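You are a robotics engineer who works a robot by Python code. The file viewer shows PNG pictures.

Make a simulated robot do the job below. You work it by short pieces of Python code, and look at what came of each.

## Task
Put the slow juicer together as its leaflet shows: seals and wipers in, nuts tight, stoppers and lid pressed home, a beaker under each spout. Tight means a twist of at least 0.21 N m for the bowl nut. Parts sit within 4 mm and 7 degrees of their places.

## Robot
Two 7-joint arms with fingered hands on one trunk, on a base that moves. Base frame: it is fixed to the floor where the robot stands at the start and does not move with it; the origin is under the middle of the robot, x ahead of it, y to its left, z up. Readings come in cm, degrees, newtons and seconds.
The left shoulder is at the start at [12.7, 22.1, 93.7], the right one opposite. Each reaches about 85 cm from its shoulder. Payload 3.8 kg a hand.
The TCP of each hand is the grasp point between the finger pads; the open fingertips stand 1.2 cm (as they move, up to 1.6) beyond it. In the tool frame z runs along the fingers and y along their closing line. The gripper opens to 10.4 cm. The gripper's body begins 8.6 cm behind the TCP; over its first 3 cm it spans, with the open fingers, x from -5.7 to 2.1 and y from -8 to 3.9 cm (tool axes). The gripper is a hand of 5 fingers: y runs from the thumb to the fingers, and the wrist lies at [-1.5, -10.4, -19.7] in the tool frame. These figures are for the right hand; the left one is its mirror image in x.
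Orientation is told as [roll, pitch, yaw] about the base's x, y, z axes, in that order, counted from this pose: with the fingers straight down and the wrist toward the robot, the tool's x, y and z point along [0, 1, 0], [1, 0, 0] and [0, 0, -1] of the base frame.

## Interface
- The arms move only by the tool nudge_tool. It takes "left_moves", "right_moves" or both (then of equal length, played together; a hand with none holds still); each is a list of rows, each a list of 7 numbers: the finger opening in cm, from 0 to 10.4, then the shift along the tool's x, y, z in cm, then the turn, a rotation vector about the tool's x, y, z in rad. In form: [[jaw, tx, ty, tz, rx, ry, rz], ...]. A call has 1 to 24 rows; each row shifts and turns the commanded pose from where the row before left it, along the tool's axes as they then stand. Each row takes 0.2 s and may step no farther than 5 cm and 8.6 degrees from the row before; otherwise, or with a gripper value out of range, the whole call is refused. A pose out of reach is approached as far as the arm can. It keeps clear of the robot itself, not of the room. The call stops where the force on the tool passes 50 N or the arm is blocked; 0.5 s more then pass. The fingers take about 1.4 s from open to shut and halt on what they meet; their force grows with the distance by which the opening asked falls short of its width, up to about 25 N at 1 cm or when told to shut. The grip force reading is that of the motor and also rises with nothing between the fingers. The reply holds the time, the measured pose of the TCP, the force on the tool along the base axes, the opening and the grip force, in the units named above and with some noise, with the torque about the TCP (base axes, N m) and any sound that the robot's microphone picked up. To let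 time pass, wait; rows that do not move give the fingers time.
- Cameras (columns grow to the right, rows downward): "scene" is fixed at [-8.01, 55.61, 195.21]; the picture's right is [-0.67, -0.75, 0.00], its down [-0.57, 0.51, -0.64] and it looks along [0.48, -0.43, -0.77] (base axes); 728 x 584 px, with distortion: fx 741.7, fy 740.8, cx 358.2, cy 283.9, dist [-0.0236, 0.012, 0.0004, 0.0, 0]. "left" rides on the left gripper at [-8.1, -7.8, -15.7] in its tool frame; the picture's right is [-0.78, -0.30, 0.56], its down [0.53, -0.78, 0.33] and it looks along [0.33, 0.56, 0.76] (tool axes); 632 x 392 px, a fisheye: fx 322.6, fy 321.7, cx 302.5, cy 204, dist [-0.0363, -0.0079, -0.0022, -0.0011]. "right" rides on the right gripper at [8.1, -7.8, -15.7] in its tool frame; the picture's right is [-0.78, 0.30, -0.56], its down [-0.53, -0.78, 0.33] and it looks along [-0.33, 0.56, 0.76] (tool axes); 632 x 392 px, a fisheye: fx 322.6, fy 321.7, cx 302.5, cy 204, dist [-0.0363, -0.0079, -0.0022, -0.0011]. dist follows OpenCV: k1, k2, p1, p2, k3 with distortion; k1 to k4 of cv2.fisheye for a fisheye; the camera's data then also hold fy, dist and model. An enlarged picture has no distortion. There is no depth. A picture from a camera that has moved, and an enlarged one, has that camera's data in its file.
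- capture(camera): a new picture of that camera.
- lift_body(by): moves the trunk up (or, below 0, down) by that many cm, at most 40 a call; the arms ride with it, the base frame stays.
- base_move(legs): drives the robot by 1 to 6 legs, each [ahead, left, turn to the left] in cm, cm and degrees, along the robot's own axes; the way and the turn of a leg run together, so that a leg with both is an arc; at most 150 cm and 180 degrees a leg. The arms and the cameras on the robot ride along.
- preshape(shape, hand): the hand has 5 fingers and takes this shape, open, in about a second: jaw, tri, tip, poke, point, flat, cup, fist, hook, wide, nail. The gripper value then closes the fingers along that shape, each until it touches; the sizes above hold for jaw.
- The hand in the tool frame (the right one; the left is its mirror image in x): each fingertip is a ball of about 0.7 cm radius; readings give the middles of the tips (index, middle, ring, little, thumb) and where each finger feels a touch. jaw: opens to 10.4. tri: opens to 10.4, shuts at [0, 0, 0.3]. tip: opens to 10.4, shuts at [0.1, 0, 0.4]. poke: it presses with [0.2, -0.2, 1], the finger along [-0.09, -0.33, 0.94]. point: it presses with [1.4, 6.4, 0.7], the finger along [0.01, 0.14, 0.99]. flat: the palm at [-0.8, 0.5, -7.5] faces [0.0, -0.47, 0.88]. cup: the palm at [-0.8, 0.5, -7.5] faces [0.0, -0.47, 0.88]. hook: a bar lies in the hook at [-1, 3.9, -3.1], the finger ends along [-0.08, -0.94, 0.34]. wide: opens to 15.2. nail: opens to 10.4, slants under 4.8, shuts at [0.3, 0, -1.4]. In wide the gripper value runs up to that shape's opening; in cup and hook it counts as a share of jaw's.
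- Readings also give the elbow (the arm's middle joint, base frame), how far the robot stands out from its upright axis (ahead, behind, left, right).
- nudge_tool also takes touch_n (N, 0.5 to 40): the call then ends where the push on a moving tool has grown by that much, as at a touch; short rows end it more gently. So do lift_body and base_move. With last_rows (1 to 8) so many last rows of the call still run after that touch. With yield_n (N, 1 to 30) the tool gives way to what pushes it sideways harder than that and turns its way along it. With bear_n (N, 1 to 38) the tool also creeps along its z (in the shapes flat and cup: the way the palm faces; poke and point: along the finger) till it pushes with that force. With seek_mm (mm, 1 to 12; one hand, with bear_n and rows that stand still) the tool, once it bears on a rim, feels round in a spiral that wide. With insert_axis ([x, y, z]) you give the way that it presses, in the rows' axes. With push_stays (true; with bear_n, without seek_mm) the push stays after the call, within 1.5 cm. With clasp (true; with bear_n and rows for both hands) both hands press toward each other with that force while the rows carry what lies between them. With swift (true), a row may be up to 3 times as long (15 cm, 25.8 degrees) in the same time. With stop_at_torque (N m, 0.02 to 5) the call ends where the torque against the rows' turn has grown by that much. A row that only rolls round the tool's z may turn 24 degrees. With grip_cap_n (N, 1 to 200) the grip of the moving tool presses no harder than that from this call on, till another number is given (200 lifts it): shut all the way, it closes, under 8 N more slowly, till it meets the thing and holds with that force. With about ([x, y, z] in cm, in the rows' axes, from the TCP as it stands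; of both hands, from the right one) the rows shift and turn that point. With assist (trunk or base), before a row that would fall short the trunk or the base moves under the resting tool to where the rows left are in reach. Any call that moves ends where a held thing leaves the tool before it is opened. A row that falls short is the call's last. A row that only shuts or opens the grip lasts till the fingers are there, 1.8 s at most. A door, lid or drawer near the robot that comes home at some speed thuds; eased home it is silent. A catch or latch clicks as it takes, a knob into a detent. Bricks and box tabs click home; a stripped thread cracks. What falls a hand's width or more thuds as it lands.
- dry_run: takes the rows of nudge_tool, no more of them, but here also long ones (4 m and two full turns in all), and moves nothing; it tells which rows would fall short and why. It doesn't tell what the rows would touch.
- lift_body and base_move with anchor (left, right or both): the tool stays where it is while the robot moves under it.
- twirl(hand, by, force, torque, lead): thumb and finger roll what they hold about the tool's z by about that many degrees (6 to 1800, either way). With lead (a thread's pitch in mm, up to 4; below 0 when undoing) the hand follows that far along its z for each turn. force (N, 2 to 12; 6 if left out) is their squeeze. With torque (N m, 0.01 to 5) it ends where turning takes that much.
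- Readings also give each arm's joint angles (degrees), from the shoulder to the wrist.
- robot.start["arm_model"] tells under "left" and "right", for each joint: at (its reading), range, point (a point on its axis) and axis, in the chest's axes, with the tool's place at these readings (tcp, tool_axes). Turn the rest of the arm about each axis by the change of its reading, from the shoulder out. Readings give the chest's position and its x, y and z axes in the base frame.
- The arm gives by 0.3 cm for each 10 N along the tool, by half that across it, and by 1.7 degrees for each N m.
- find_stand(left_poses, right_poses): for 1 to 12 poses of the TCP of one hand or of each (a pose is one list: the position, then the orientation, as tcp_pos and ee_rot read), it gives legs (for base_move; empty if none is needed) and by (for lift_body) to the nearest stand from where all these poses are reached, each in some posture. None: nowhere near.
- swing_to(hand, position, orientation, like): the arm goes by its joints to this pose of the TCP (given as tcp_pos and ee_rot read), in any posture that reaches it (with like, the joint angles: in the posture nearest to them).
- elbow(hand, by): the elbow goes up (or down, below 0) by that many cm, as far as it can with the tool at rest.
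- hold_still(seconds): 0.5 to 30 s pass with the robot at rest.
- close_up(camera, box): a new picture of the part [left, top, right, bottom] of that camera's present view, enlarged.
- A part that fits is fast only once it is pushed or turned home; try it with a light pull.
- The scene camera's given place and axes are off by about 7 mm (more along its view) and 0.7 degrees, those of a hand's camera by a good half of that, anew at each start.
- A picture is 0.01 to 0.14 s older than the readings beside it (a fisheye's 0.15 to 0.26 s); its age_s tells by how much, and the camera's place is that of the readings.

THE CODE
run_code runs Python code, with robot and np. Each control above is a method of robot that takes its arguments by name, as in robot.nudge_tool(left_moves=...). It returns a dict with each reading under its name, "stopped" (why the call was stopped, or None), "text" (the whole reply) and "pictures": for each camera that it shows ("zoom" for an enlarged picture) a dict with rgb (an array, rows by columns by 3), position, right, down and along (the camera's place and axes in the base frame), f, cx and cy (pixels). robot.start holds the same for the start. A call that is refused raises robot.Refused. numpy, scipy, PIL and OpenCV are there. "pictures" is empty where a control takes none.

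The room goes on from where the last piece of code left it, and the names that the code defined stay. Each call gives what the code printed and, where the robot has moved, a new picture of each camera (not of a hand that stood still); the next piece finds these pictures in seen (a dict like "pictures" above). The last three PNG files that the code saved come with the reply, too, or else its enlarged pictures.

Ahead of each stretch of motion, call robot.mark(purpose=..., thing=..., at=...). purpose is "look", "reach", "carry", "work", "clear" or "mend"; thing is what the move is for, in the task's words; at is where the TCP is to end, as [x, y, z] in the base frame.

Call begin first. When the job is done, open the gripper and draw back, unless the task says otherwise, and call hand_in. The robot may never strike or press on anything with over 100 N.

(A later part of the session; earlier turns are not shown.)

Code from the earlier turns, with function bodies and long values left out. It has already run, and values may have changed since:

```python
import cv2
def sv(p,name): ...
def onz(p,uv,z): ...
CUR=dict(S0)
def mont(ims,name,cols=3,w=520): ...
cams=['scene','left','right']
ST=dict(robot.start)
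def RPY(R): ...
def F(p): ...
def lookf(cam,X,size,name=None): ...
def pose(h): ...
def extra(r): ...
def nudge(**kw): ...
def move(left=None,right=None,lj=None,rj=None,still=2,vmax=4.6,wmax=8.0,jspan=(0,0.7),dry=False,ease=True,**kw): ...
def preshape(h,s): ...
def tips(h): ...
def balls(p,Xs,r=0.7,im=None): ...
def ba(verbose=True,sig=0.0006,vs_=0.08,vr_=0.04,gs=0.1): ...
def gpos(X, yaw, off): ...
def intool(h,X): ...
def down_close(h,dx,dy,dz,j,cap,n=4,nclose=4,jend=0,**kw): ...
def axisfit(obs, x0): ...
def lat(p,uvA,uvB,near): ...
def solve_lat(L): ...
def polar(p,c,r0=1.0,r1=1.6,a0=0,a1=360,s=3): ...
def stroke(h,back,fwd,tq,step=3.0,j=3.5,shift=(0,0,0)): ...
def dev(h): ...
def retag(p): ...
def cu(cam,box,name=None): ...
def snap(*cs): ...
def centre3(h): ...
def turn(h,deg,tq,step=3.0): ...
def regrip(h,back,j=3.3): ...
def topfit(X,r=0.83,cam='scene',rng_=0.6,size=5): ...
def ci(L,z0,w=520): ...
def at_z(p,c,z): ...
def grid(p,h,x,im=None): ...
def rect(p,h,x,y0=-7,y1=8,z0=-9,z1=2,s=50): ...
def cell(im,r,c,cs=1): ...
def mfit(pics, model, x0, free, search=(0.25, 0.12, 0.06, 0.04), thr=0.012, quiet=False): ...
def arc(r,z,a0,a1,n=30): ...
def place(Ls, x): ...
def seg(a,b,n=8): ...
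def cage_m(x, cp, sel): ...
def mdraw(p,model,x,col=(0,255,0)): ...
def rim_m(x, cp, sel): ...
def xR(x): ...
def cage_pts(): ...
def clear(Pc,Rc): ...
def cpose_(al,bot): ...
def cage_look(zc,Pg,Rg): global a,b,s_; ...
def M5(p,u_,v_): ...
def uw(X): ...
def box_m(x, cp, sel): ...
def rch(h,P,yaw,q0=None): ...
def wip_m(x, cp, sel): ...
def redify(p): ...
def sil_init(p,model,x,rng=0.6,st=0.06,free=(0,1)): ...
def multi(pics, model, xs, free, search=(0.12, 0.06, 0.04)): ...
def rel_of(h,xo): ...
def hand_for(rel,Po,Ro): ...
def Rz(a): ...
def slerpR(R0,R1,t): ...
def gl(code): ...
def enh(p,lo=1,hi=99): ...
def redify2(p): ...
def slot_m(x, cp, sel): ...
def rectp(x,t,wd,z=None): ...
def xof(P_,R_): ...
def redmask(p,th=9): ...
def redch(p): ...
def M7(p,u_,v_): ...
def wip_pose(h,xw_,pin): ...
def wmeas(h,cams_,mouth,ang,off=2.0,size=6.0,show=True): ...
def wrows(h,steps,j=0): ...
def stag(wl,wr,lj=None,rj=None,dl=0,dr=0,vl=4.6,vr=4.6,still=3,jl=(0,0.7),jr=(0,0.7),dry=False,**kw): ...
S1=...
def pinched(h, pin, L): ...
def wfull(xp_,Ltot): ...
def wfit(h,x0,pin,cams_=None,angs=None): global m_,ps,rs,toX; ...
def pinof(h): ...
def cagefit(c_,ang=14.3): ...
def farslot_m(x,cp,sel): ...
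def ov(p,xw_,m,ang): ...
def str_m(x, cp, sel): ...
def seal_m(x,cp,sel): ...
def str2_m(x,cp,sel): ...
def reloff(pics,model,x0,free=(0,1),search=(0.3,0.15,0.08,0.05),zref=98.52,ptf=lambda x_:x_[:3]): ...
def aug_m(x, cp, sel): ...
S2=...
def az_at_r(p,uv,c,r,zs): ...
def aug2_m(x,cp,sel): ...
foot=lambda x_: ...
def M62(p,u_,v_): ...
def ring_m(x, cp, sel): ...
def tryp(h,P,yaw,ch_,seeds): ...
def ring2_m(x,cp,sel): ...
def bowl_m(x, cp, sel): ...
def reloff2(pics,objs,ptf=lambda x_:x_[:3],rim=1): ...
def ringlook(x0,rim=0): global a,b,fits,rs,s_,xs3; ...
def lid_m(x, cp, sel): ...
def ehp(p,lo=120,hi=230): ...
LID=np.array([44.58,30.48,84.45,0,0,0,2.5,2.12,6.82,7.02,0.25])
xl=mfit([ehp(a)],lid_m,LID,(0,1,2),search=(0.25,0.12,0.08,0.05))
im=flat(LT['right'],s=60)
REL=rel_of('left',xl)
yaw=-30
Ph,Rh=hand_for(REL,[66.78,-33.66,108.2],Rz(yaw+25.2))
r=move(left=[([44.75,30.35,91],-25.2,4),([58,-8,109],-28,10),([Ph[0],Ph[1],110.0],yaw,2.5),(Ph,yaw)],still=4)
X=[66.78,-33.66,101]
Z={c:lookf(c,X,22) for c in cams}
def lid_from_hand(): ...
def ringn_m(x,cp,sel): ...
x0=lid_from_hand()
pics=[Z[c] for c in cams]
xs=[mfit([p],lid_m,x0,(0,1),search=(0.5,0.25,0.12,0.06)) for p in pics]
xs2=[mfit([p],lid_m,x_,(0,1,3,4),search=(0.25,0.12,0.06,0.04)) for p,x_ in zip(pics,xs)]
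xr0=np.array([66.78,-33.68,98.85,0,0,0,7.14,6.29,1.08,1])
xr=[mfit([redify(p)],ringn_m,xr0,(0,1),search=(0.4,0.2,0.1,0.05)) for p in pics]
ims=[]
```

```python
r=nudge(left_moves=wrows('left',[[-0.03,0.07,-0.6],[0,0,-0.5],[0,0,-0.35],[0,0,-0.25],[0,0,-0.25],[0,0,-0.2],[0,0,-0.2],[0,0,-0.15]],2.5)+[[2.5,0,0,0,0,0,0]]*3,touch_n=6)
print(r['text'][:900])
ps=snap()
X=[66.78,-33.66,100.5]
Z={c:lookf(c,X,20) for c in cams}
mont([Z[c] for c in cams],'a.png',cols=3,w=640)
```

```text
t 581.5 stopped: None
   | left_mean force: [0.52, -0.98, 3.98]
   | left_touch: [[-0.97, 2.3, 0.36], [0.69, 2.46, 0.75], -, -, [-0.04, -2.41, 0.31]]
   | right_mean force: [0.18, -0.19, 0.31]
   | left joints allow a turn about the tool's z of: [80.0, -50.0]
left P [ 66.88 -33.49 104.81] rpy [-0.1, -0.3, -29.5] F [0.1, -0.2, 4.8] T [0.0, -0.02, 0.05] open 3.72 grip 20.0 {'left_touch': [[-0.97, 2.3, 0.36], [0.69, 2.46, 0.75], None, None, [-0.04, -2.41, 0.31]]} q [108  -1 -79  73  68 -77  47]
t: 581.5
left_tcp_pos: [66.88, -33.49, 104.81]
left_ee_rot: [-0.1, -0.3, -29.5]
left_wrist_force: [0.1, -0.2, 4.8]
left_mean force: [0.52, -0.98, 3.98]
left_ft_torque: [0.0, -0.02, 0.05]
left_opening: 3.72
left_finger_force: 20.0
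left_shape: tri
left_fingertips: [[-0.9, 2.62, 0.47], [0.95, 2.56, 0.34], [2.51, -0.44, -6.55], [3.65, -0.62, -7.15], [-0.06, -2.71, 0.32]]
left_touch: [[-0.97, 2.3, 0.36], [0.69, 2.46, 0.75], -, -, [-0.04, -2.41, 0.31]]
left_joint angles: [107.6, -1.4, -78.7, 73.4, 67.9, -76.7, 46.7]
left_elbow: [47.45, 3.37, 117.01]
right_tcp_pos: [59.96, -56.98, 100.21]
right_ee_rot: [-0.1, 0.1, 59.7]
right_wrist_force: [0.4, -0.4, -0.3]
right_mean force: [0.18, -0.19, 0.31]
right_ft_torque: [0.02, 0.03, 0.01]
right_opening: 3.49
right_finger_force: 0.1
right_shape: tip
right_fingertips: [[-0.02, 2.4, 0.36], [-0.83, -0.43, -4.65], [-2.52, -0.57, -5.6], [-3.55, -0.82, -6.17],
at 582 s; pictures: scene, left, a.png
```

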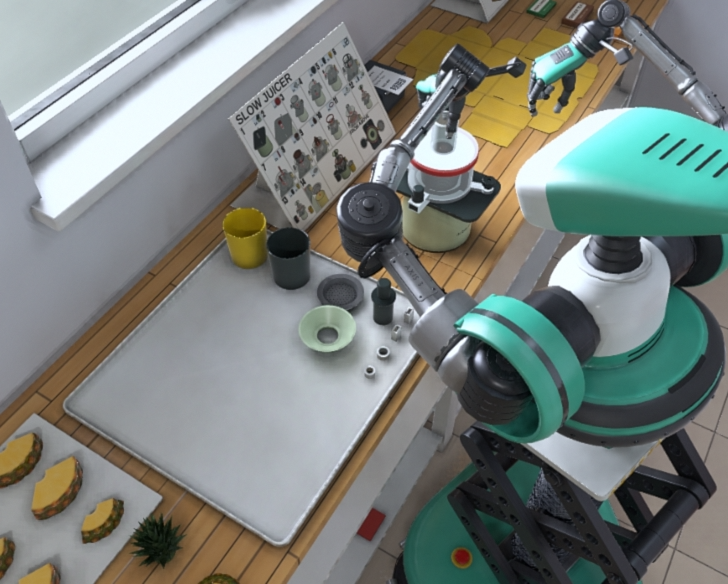

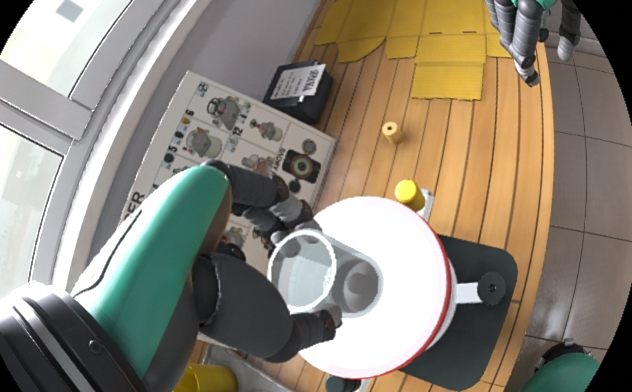

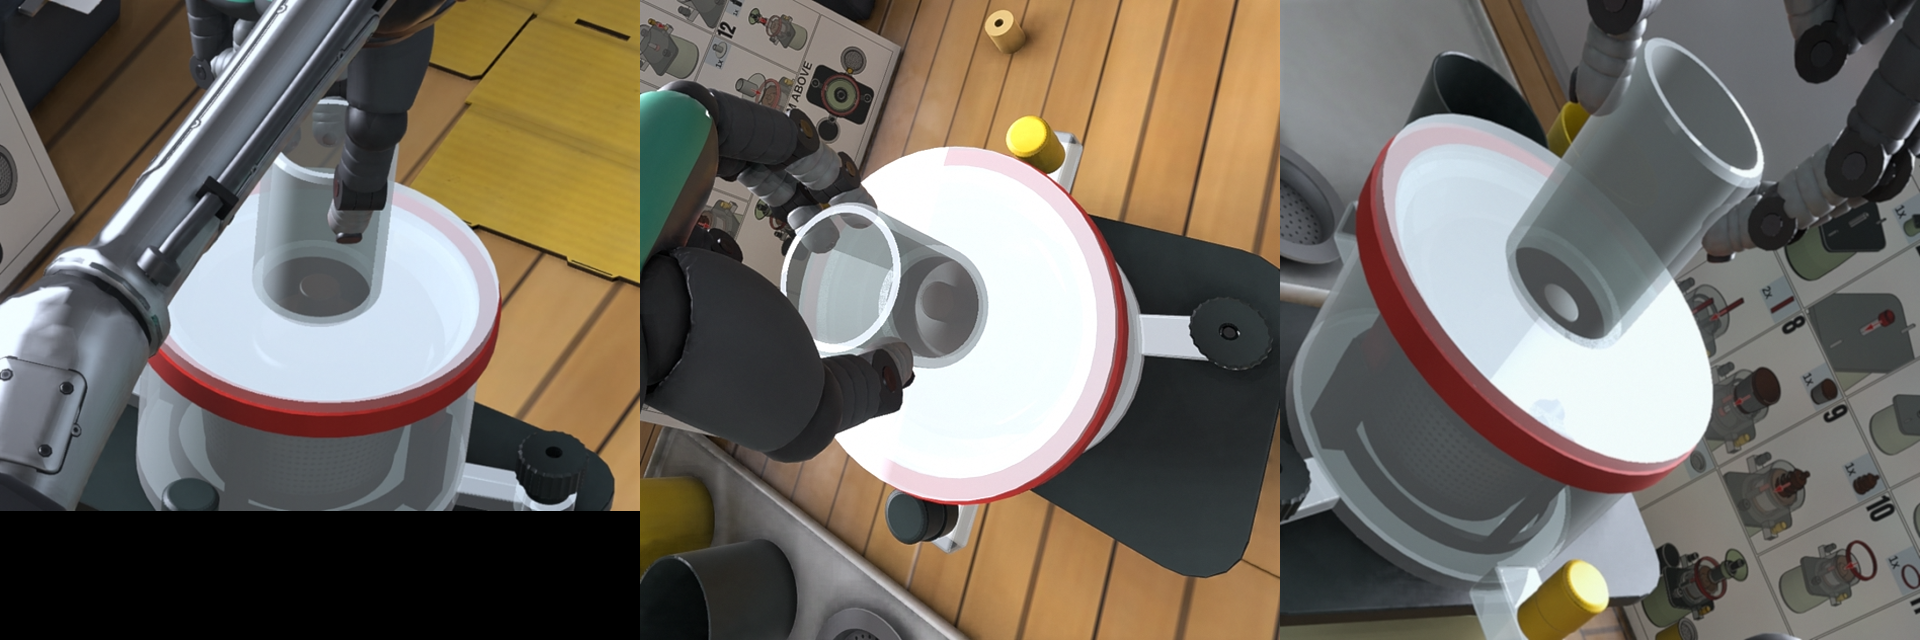

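```python
def lidfit(Z):
    pics=[Z[c] for c in cams if Z[c] is not None]
    x0=np.r_[66.82,-33.6,106.1,0,0,0,LID[6:]]
    out=[]
    for p in pics:
        xr=mfit([redify(p)],ringn_m,xr0,(0,1),search=(0.3,0.15,0.08,0.05),quiet=True)
        x_=x0.copy(); x_[:2]=xr[:2]
        a=mfit([p],lid_m,x_,(2,),search=(0.3,0.15,0.08,0.04),quiet=True)
        b=mfit([p],lid_m,a,(0,1,2,3,4),search=(0.12,0.06,0.04),quiet=True)
        print(p['cam'],'ring',np.round(xr[:2],2),'z only %.2f'%a[2],'all',np.round(b[:5],2)); out.append(b)
    return out
o1=lidfit(Z)
Zpre=Z
robot.mark(purpose='work',thing='lid',at=[66.88,-33.49,104.5])
r=nudge(left_moves=[[2.5,0,0,0,0,0,0]]*8,bear_n=18,grip_cap_n=25)
print(r['text'][-500:])
ps=snap()
Z={c:lookf(c,X,20) for c in cams}
o2=lidfit(Z)
mont([Z[c] for c in cams],'a.png',cols=3,w=640)
```

```text
scene ring [ 66.75 -33.57] z only 106.22 all [ 66.83 -33.66 106.14   0.09   0.02]
left ring [ 66.88 -33.61] z only 106.19 all [ 66.97 -33.6  106.07  -0.1    0.06]
right ring [ 66.76 -33.66] z only 106.20 all [ 66.84 -33.6  106.16   0.03   0.05]
t 583.3 stopped: None
   | left_mean force: [0.88, -1.24, 14.32]
   | left_touch: [[-0.84, 2.37, 0.43], [0.62, 2.43, 0.78], -, -, [-0.03, -2.42, 0.35]]
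   | right_mean force: [0.21, 0.02, 0.04]
   | left joints allow a turn about the tool's z of: [80.0, -60.0]
   | heard: snap
left P [ 66.67 -33.48 104.73] rpy [-0.3, -0.8, -29.7] F [0.6, -1.7, 15.6] T [-0.04, -0.05, 0.05] open 3.62 grip 25.1 {'left_touch': [[-0.84, 2.37, 0.43], [0.62, 2.43, 0.78], None, None, [-0.03, -2.42, 0.35]]} q [107  -1 -79  74  67 -76  47]
 [-2.52, -0.57, -5.6], [-3.55, -0.82, -6.17], [-0.01, -2.46, 0.29]]
right_joint angles: [42.5, 77.3, -11.2, 90.9, 108.7, -89.6, -50.5]
right_elbow: [25.47, -65.51, 107.92]
left joints allow a turn about the tool's z of: [80.0, -60.0]
trunk travel left (down, up): [-20.1, 25.5]
robot x, y, heading: [13.41, -15.25, 0.1]
stands out: [59.8, 39.0, 35.3, 56.7]
chest position: [14.92, -15.03, 112.95]
chest axes: [[0.9862, -0.0014, -0.1658], [0.0014, 1.0, -0.0001], [0.1658, -0.0001, 0.9862]]
heard: snap
scene ring [ 66.74 -33.58] z only 106.00 all [ 66.71 -33.55 106.05   0.16   0.  ]
left ring [ 66.76 -33.52] z only 106.23 all [ 66.78 -33.5  106.16  -0.23  -0.14]
right ring [ 66.93 -33.45] z only 106.11 all [ 66.84 -33.44 106.12   0.2    0.04]
at 583 s; pictures: scene, a.png
```

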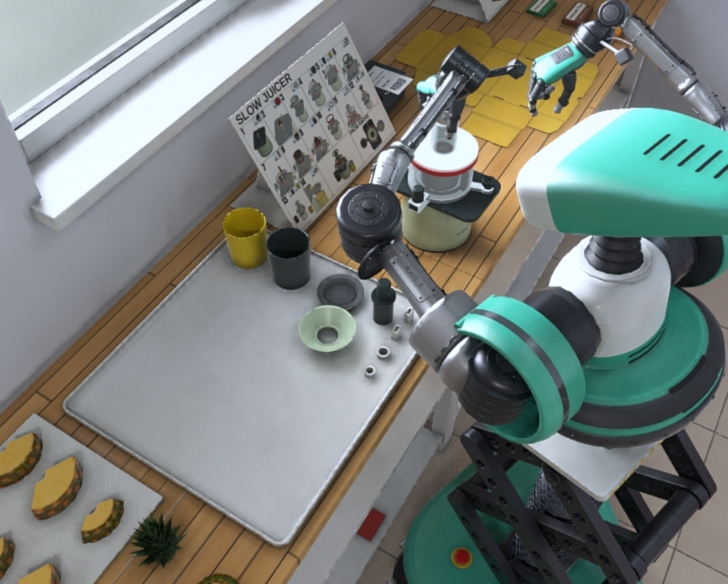

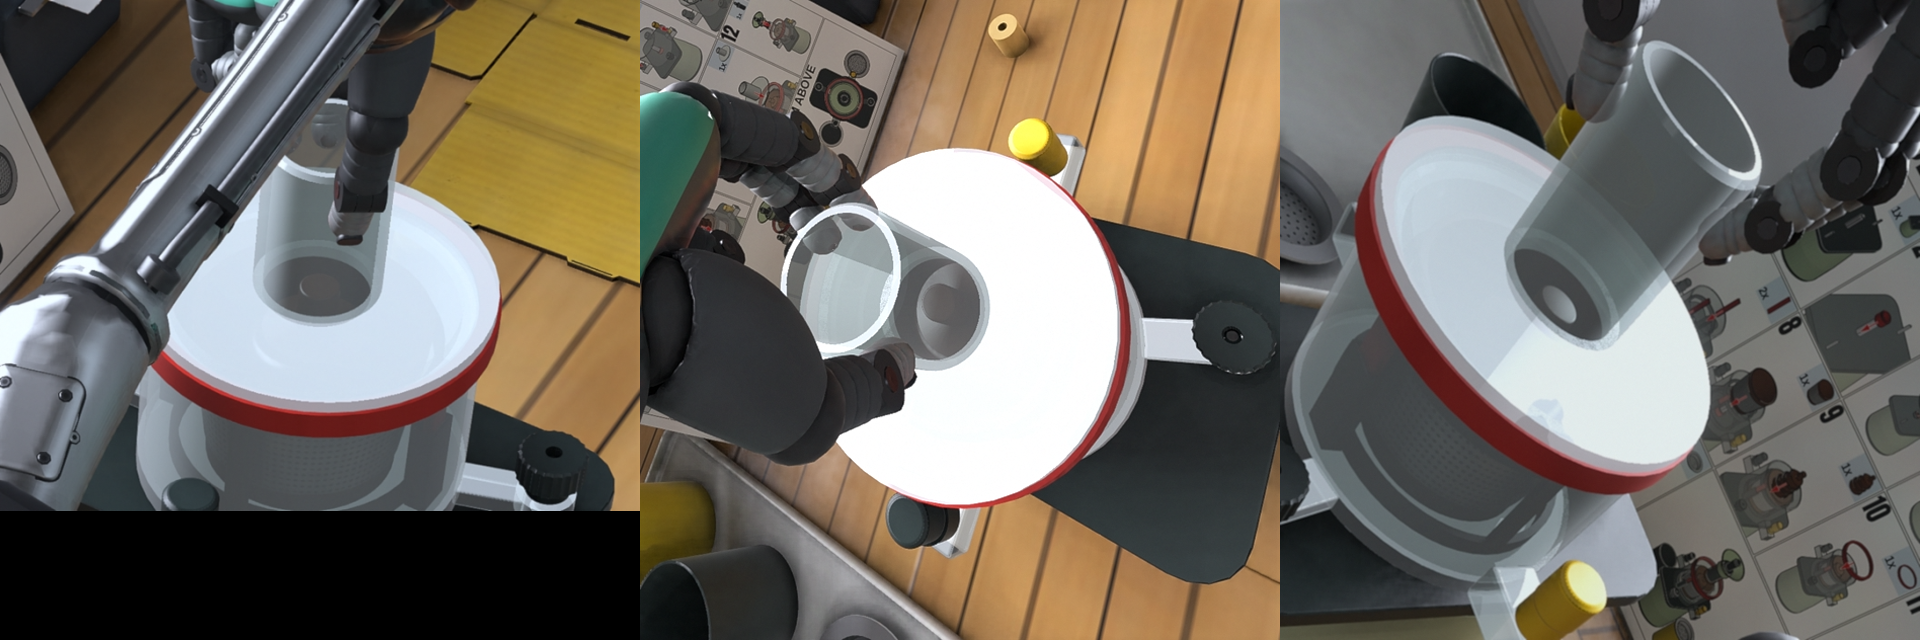

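```python
zf=lookf('scene',[59.15,3.9,79],16)
zp=lookf('scene',[55.9,-7.7,82],16)
print(S1.keys(),S2.keys())
mont([zf,zp,S1['fun_l'],S1['fun_r'],S2['fun'],im[860:1150,2130:2560]],'a.png',cols=3,w=620)
```

```text
dict_keys(['str_l', 'fun_l', 'fun_r', 'sieve_l', 'sieve_r', 'db_l', 'db_r', 'yb_l', 'str_r', 'push_r', 'aug_l', 'push_l']) dict_keys(['ring', 'yb', 'db', 'fun', 'sieve'])
at 583 s; pictures: a.png
```

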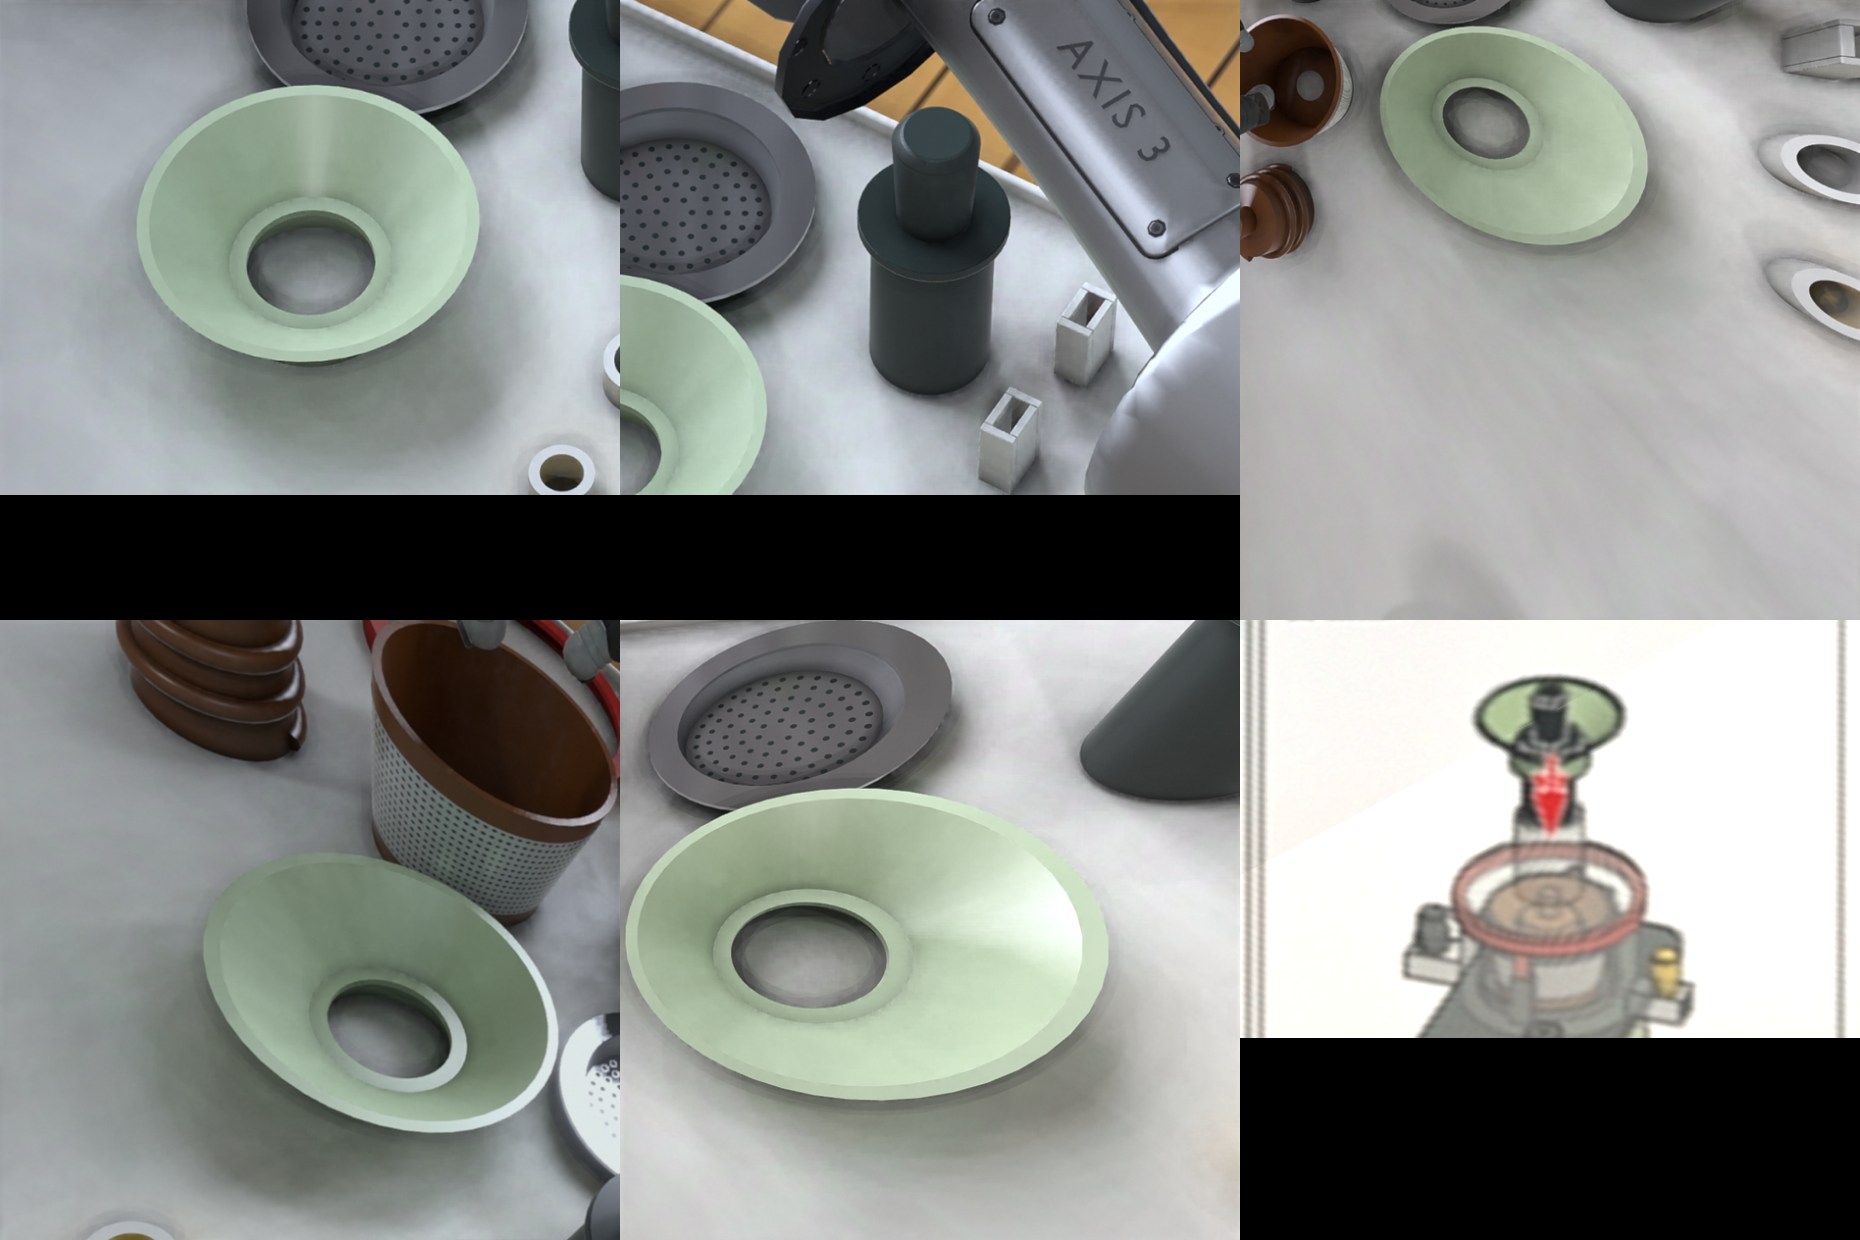

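```python
def fun_m(x,cp,sel):
    # rim centre X,Y,Z,rx,ry,0,Ro,Ri,dz,Rh,Rl
    if sel is None: sel=np.degrees(np.arctan2(cp[1]-x[1],cp[0]-x[0]))
    L=[arc(x[6],0,0,356,80),arc(x[7],0,0,354,60),arc(x[9],-x[8],0,352,40)]
    return place(L,x),sel
pics=[zf,S1['fun_l'],S1['fun_r'],S2['fun']]
xf0=np.array([59.15,3.9,80.6,0,0,0,5.49,5.1,2.4,2.08,2.6])
xs=[mfit([p],fun_m,xf0,(0,1),search=(0.4,0.2,0.1,0.05)) for p in pics]
xs=multi(pics,fun_m,xs,(6,7,8,9))
print(np.round(xs,2))
mont([mdraw(p,fun_m,x_) for p,x_ in zip(pics,xs)],'a.png',cols=4,w=480)
# holders
p=CUR['scene']
for uv in [(370,370),(383,351),(396,327),(409,311)]:
    print(uv,[np.round(onz(F(p),np.array([uv]),z),1) for z in (78,79)])
for yaw in (-30,-20):
    G=gpos([59.15,3.9,80.6],yaw,[0.55,0,-0.6]); print(G)
    move(left=[([66.7,-33.5,110.5],-29.7,2),([G[0]+1,G[1]-4,100],yaw,8),(G+[0,0,6],yaw),(G,yaw)],dry=True)
```

```text
fit [59.09  3.97 80.6   0.    0.    0.    5.49  5.1   2.4   2.08  2.6 ] inl 0.88 171
  fit [59.15  3.94 80.6   0.    0.    0.    5.49  5.1   2.4   2.08  2.6 ] inl 0.62 167
  fit [59.17  4.07 80.6   0.    0.    0.    5.49  5.1   2.4   2.08  2.6 ] inl 0.75 173
  fit [59.18  4.07 80.6   0.    0.    0.    5.49  5.1   2.4   2.08  2.6 ] inl 0.38 177
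  fit [59.09  3.97 80.6   0.    0.    0.    5.5   5.1   2.3   2.09  2.6  59.09  3.97 59.15  3.94 59.17  4.08 59.19  4.07] inl 0.76 684
[[59.09  3.97 80.6   0.    0.    0.    5.5   5.1   2.3   2.09  2.6 ]
 [59.15  3.94 80.6   0.    0.    0.    5.5   5.1   2.3   2.09  2.6 ]
 [59.17  4.08 80.6   0.    0.    0.    5.5   5.1   2.3   2.09  2.6 ]
 [59.19  4.07 80.6   0.    0.    0.    5.5   5.1   2.3   2.09  2.6 ]]
(370, 370) [array([47.8,  3.2, 78. ]), array([47.3,  3.6, 79. ])]
(383, 351) [array([49.3, -1.6, 78. ]), array([48.8, -1.1, 79. ])]
(396, 327) [array([51.7, -7.3, 78. ]), array([51.2, -6.8, 79. ])]
(409, 311) [array([ 52.9, -12. ,  78. ]), array([ 52.4, -11.4,  79. ])]
[58.88  3.42 80.  ]
17 rows; every row is in reach
left fingertips at the last pose, as now bent (base frame): [[60.7, 1.8, 79.0], [61.6, 3.3, 79.0], [59.7, 6.1, 85.9], [60.2, 7.1, 86.5], [56.5, 5.0, 79.1]]
[58.96  3.38 80.  ]
17 rows; every row is in reach
left fingertips at the last pose, as now bent (base frame): [[61.1, 2.1, 79.0], [61.7, 3.8, 79.0], [59.4, 6.2, 85.9], [59.7, 7.2, 86.5], [56.4, 4.5, 79.1]]
at 583 s; pictures: scene, a.png
```

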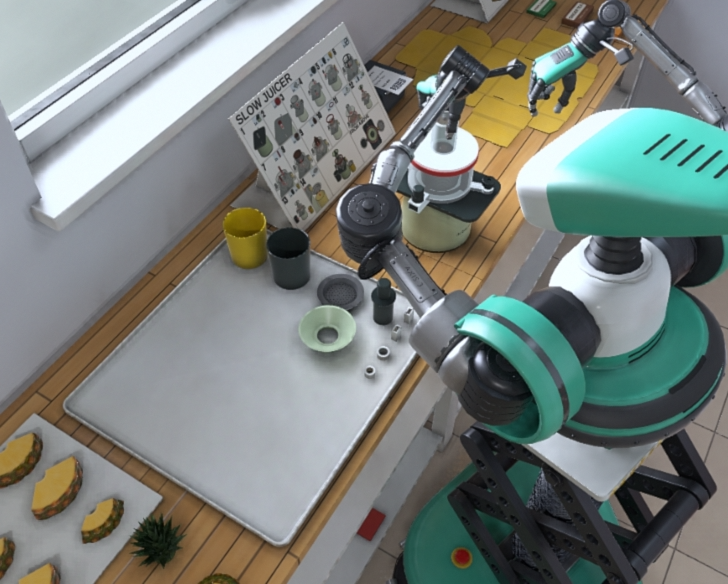

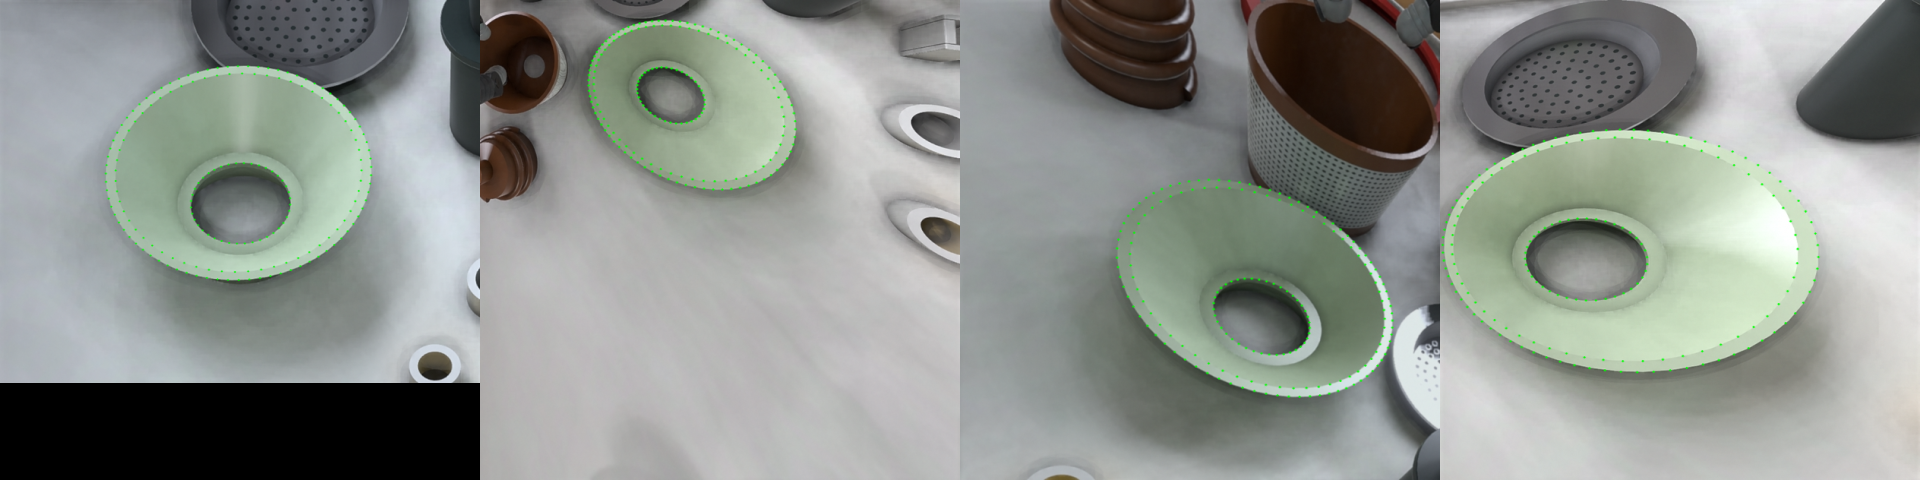

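```python
FUN=np.array([59.15,4.0,80.6,0,0,0,5.5,5.1,2.3,2.09,2.6])
yaw=-30
G=gpos(FUN[:3],yaw,[0.55,0,-0.7])
robot.mark(purpose='clear',thing='lid',at=[66.7,-33.5,110.5])
r=nudge(left_moves=wrows('left',[[0,0,0.3]],4.0)+[[7.5,0,0,0,0,0,0]])
robot.mark(purpose='reach',thing='funnel',at=list(map(float,G)))
r=move(left=[([66.7,-33.5,110.5],-29.7,2),([G[0]+1,G[1]-4,100],yaw,8),(G+[0,0,5],yaw)],lj=10.4,still=0)
r=preshape('left','wide')
print(ST['left_fingertips'],ST['left_opening'])
ps=snap()
Z={c:lookf(c,[59.15,4,82],22) for c in ('scene','left')}
ZJ={c:lookf(c,[66.78,-33.66,101],22) for c in ('scene','right')}
mont([Z['scene'],Z['left'],ZJ['scene'],ZJ['right']],'a.png',cols=2,w=700)
```

```text
t 584.9 stopped: None
   | left joints allow a turn about the tool's z of: [80.0, -60.0]
left P [ 66.75 -33.47 103.98] rpy [-0.1, -0.2, -29.7] F [-0.1, -0.4, 0.9] T [-0.02, -0.04, 0.04] open 7.61 grip 0.0 {} q [107  -1 -79  74  67 -76  47]
t 588.2 stopped: None
   | left joints allow a turn about the tool's z of: [200.0, -130.0]
left P [58.91  3.63 85.  ] rpy [0.0, 0.0, -29.7] F [-0.4, 0.3, -0.8] T [0.03, 0.02, 0.02] open 10.35 grip 0.0 {} q [ 78  75 -81 128  60 -51  31]
t 589.1 stopped: None
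14.95 [[-0.63, 8.18, -1.24], [1.07, 8.07, -1.19], [2.61, 7.28, -1.09], [4.5, 7.1, -3.09], [-0.13, -8.35, -1.49]]
[[-0.63, 8.18, -1.24], [1.07, 8.07, -1.19], [2.61, 7.28, -1.09], [4.5, 7.1, -3.09], [-0.13, -8.35, -1.49]] 14.95
at 589 s; pictures: scene, left, a.png
```

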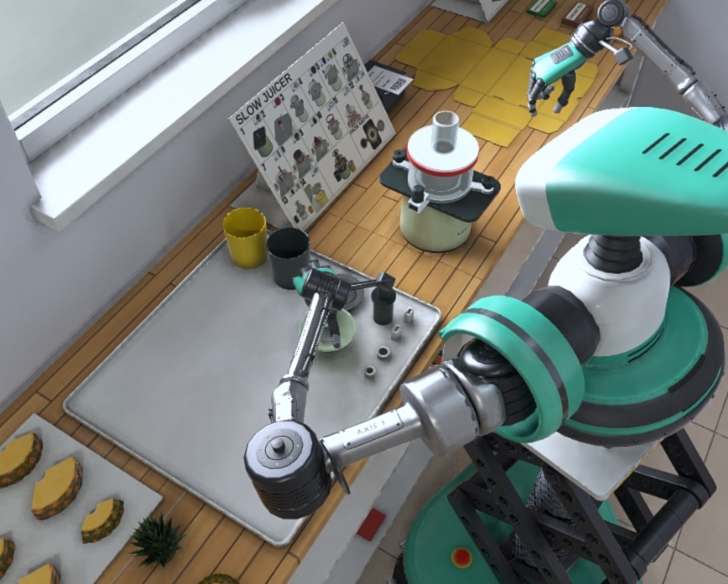

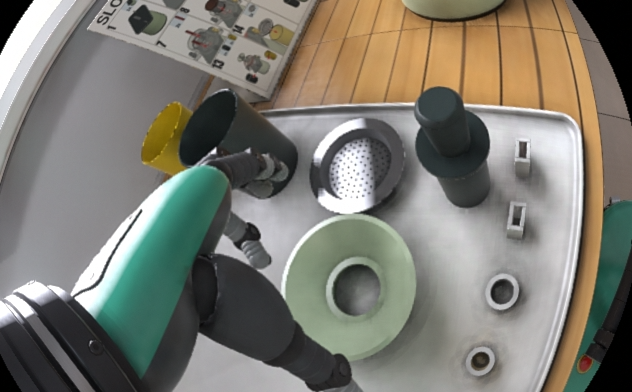

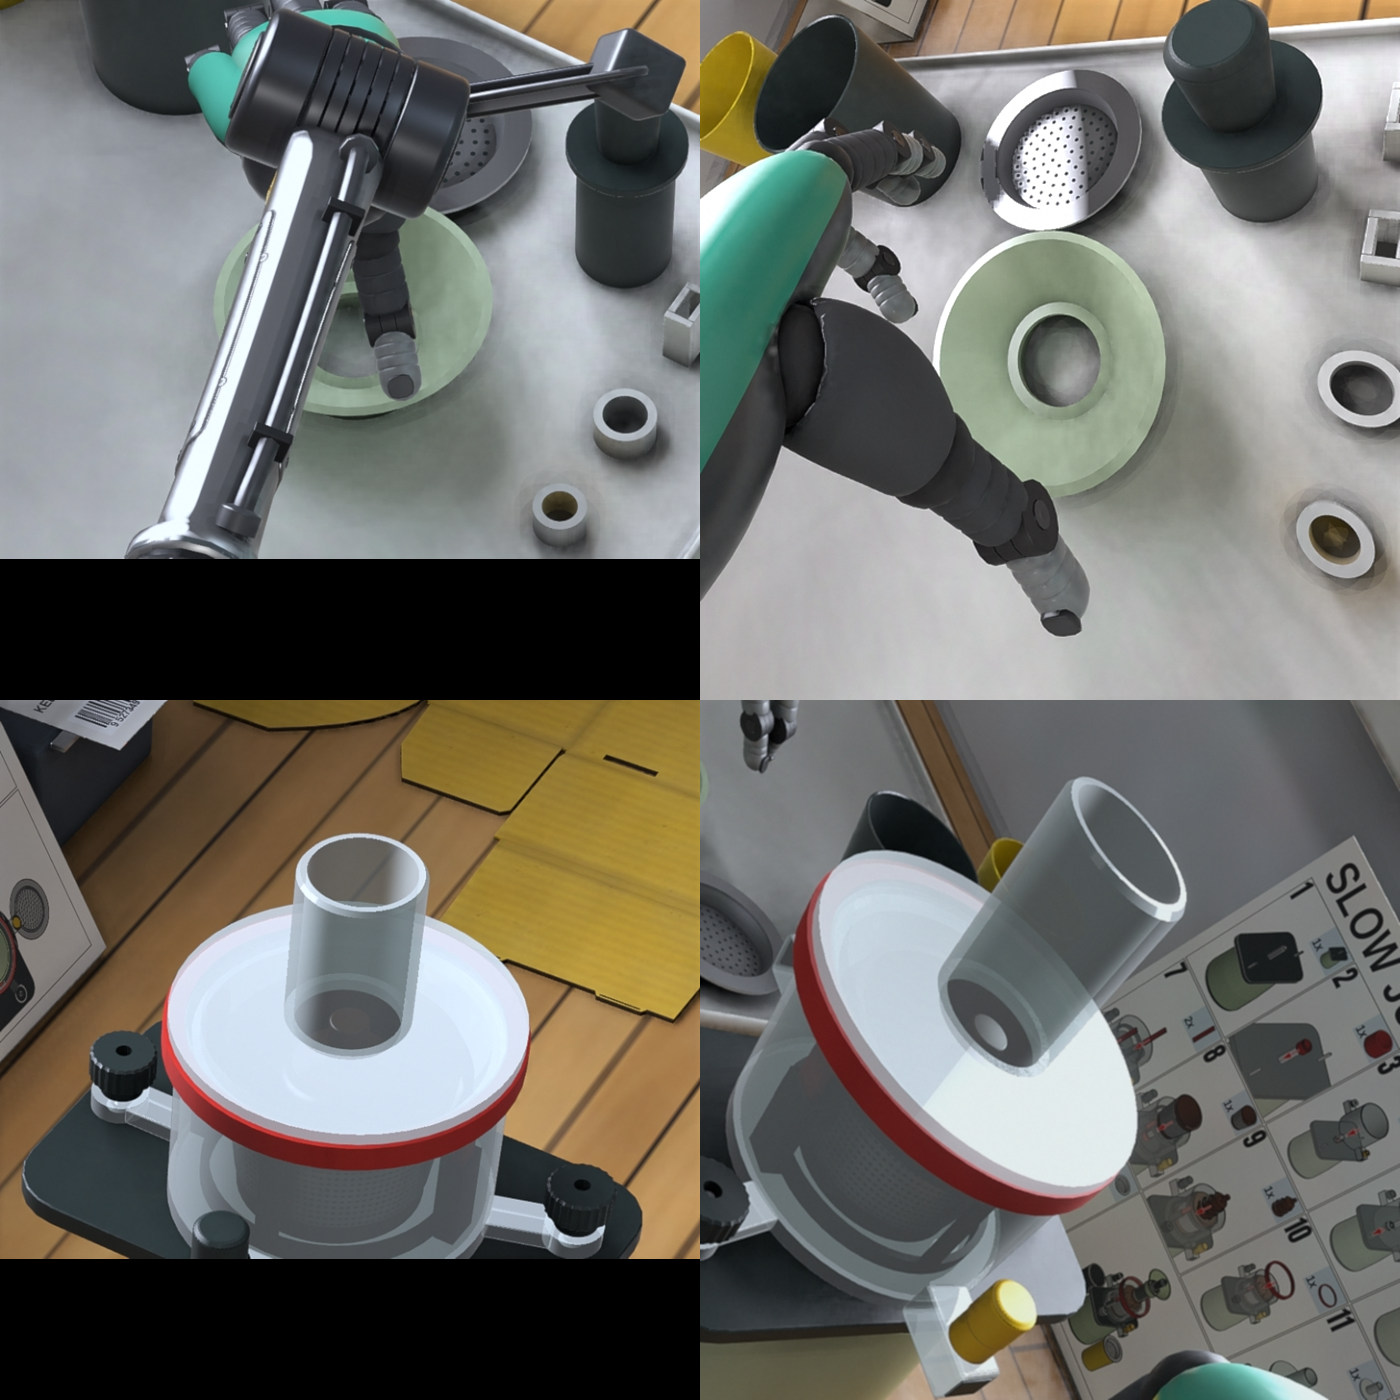

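```python
S3={'fun':lookf('left',FUN[:3],15),'push':lookf('left',[55.9,-7.7,83],14),'sieve':lookf('left',[65.9,-5.2,77.5],14),'db':lookf('left',[76.9,-1.2,82],18),'yb':lookf('left',[87.5,1.9,84],16),'push_s':lookf('scene',[55.9,-7.7,83],12)}
xf=mfit([S3['fun']],fun_m,FUN,(0,1),search=(0.4,0.2,0.1,0.05))
xf2=mfit([S3['fun']],fun_m,xf,(0,1,2),search=(0.1,0.05))
print(intool('left',xf))
# chute
CH={c:mfit([ZJ[c]],lid_m,np.r_[66.8,-33.55,106.08,0,0,0,LID[6:]],(0,1),search=(0.25,0.12,0.06,0.04)) for c in ZJ}
mont([mdraw(S3['fun'],fun_m,xf),S3['push'],S3['sieve'],S3['db'],mdraw(ZJ['scene'],lid_m,CH['scene']),mdraw(ZJ['right'],lid_m,CH['right'])],'a.png',cols=3,w=600)
```

```text
fit [59.25  3.92 80.6   0.    0.    0.    5.5   5.1   2.3   2.09  2.6 ] inl 0.78 151
  fit [59.29  3.92 80.52  0.    0.    0.    5.5   5.1   2.3   2.09  2.6 ] inl 0.94 152
[0.36 0.03 4.46]
  fit [ 66.71 -33.58 106.08   0.     0.     0.     2.5    2.12   6.82   7.02   0.25] inl 0.75 169
  fit [ 66.8  -33.44 106.08   0.     0.     0.     2.5    2.12   6.82   7.02   0.25] inl 0.54 142
at 589 s; pictures: a.png
```

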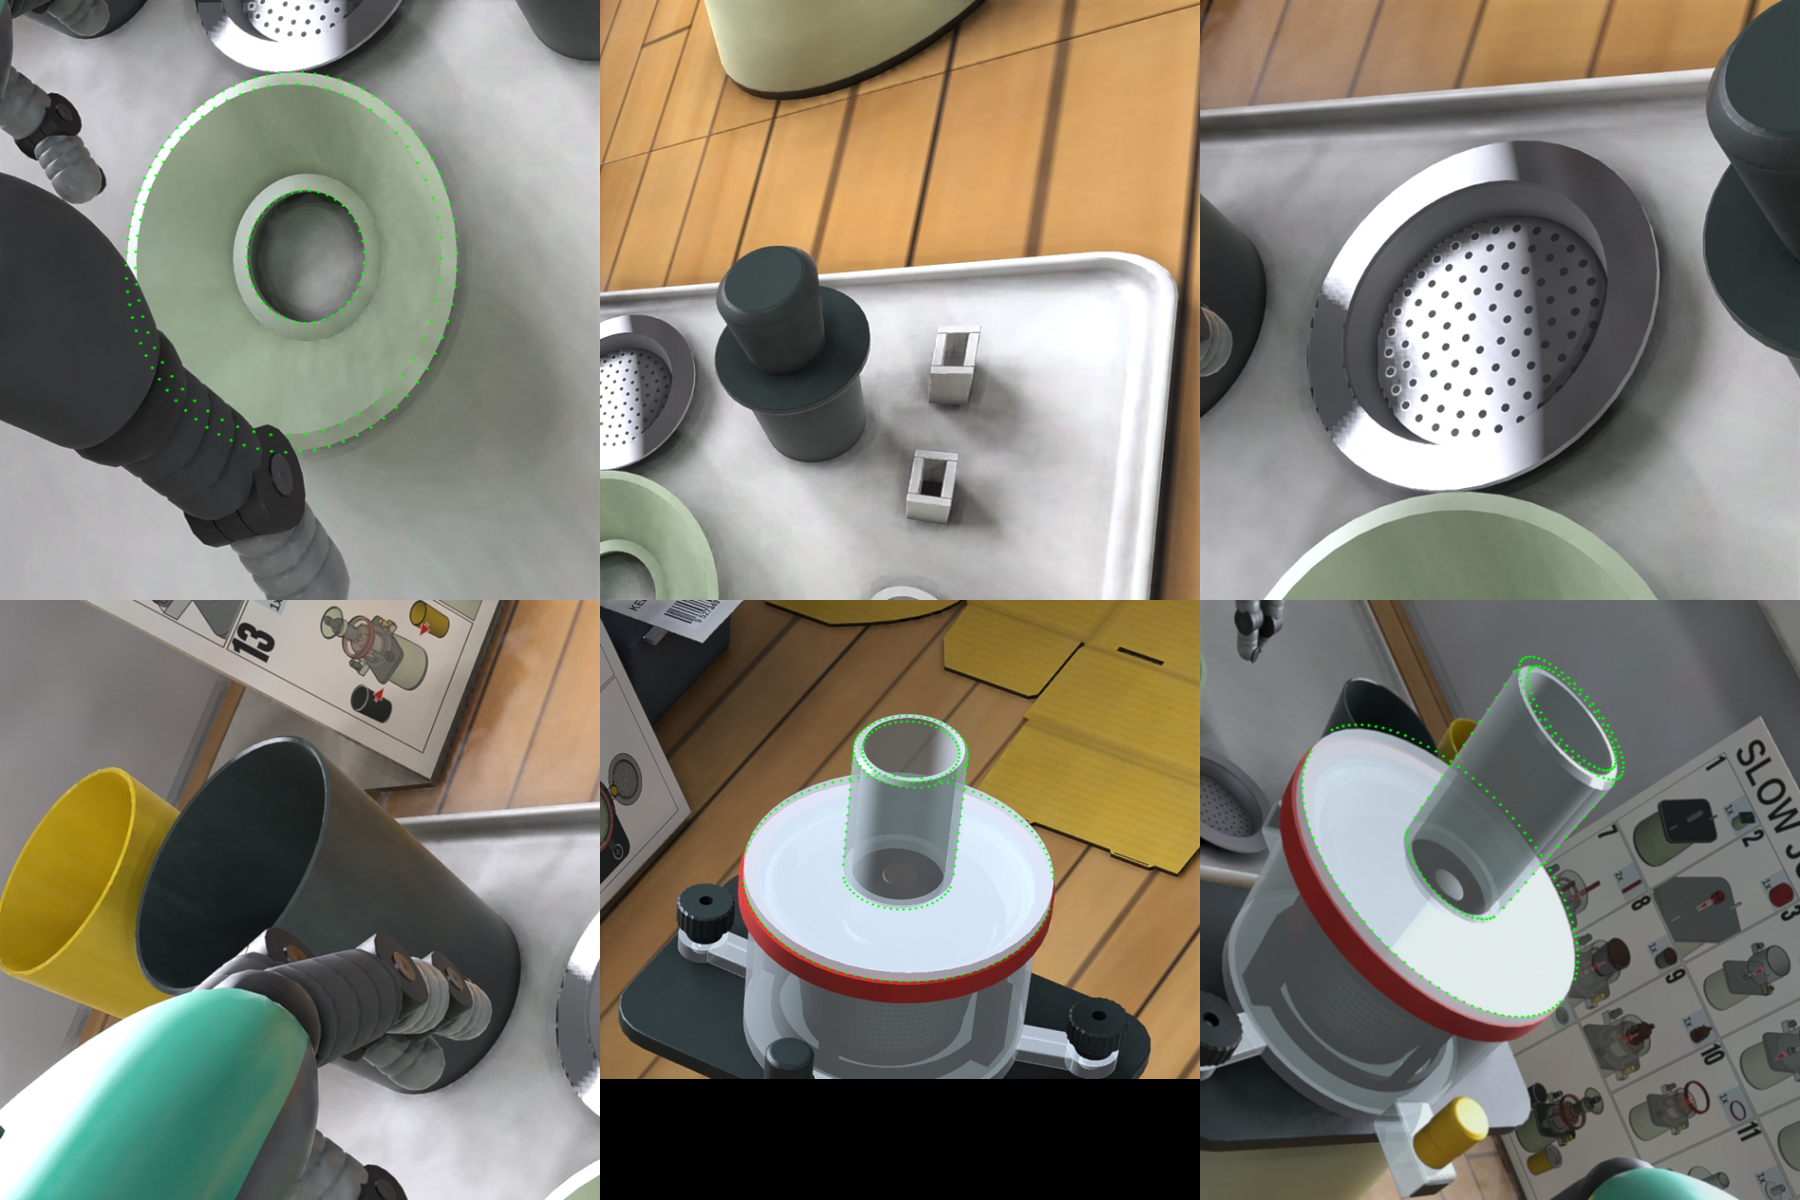

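```python
G=gpos([59.27,3.92,80.55],-30,[0.55,0,-0.75]); print(G)
robot.mark(purpose='reach',thing='funnel',at=list(map(float,G)))
r=move(left=[(G,-30)],lj=13.4,still=1,vmax=2.0)
print(ST['left_fingertips'])
r=nudge(left_moves=[[10.0,0,0,0,0,0,0]]*4,grip_cap_n=7)
print(ST['left_fingertips'])
ps=snap()
Z={c:lookf(c,[59.15,4,81],18) for c in ('scene','left')}
xf=mfit([Z['left']],fun_m,np.r_[59.27,3.92,80.55,FUN[3:]],(0,1,2,3,4),search=(0.3,0.15,0.08,0.05))
print(intool('left',xf))
mont([Z['scene'],mdraw(Z['left'],fun_m,xf)],'a.png',cols=2,w=800)
```

```text
[59.    3.44 79.8 ]
t 590.7 stopped: None
   | left joints allow a turn about the tool's z of: [200.0, -130.0]
left P [58.85  3.42 79.69] rpy [0.0, 0.1, -29.8] F [0.7, -0.2, 0.2] T [-0.03, 0.0, 0.03] open 13.29 grip 0.0 {} q [ 75  73 -87 125  51 -45  35]
[[-0.62, 7.34, -0.61], [1.07, 7.41, -0.54], [2.67, 7.47, -0.92], [4.4, 7.07, -3.09], [-0.06, -7.35, -0.69]]
t 592.4 stopped: None
   | left_mean force: [0.05, -0.14, 1.04]
   | left_touch: [[-0.58, 5.01, -0.69], [0.97, 5.23, -0.62], [2.7, 5.01, -0.65], -, [0.05, -5.59, -0.69]]
   | right_mean force: [0.06, -0.4, 0.38]
   | left joints allow a turn about the tool's z of: [200.0, -130.0]
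left P [58.73  3.5  79.77] rpy [0.0, 0.1, -29.7] F [-0.5, 0.6, 1.3] T [0.06, 0.06, 0.03] open 10.65 grip 7.1 {'left_touch': [[-0.58, 5.01, -0.69], [0.97, 5.23, -0.62], [2.7, 5.01, -0.65], None, [0.05, -5.59, -0.69]]} q [ 75  73 -87 125  51 -45  35]
[[-0.61, 5.68, 0.28], [1.07, 5.26, 0.42], [2.69, 5.13, -0.01], [4.28, 5.2, -1.58], [-0.01, -6.22, 0.02]]
  fit [59.3   3.9  80.29 -3.31  0.52  0.    5.5   5.1   2.3   2.09  2.6 ] inl 0.53 97
[ 0.63  0.3  -0.52]
at 592 s; pictures: scene, left, a.png
```

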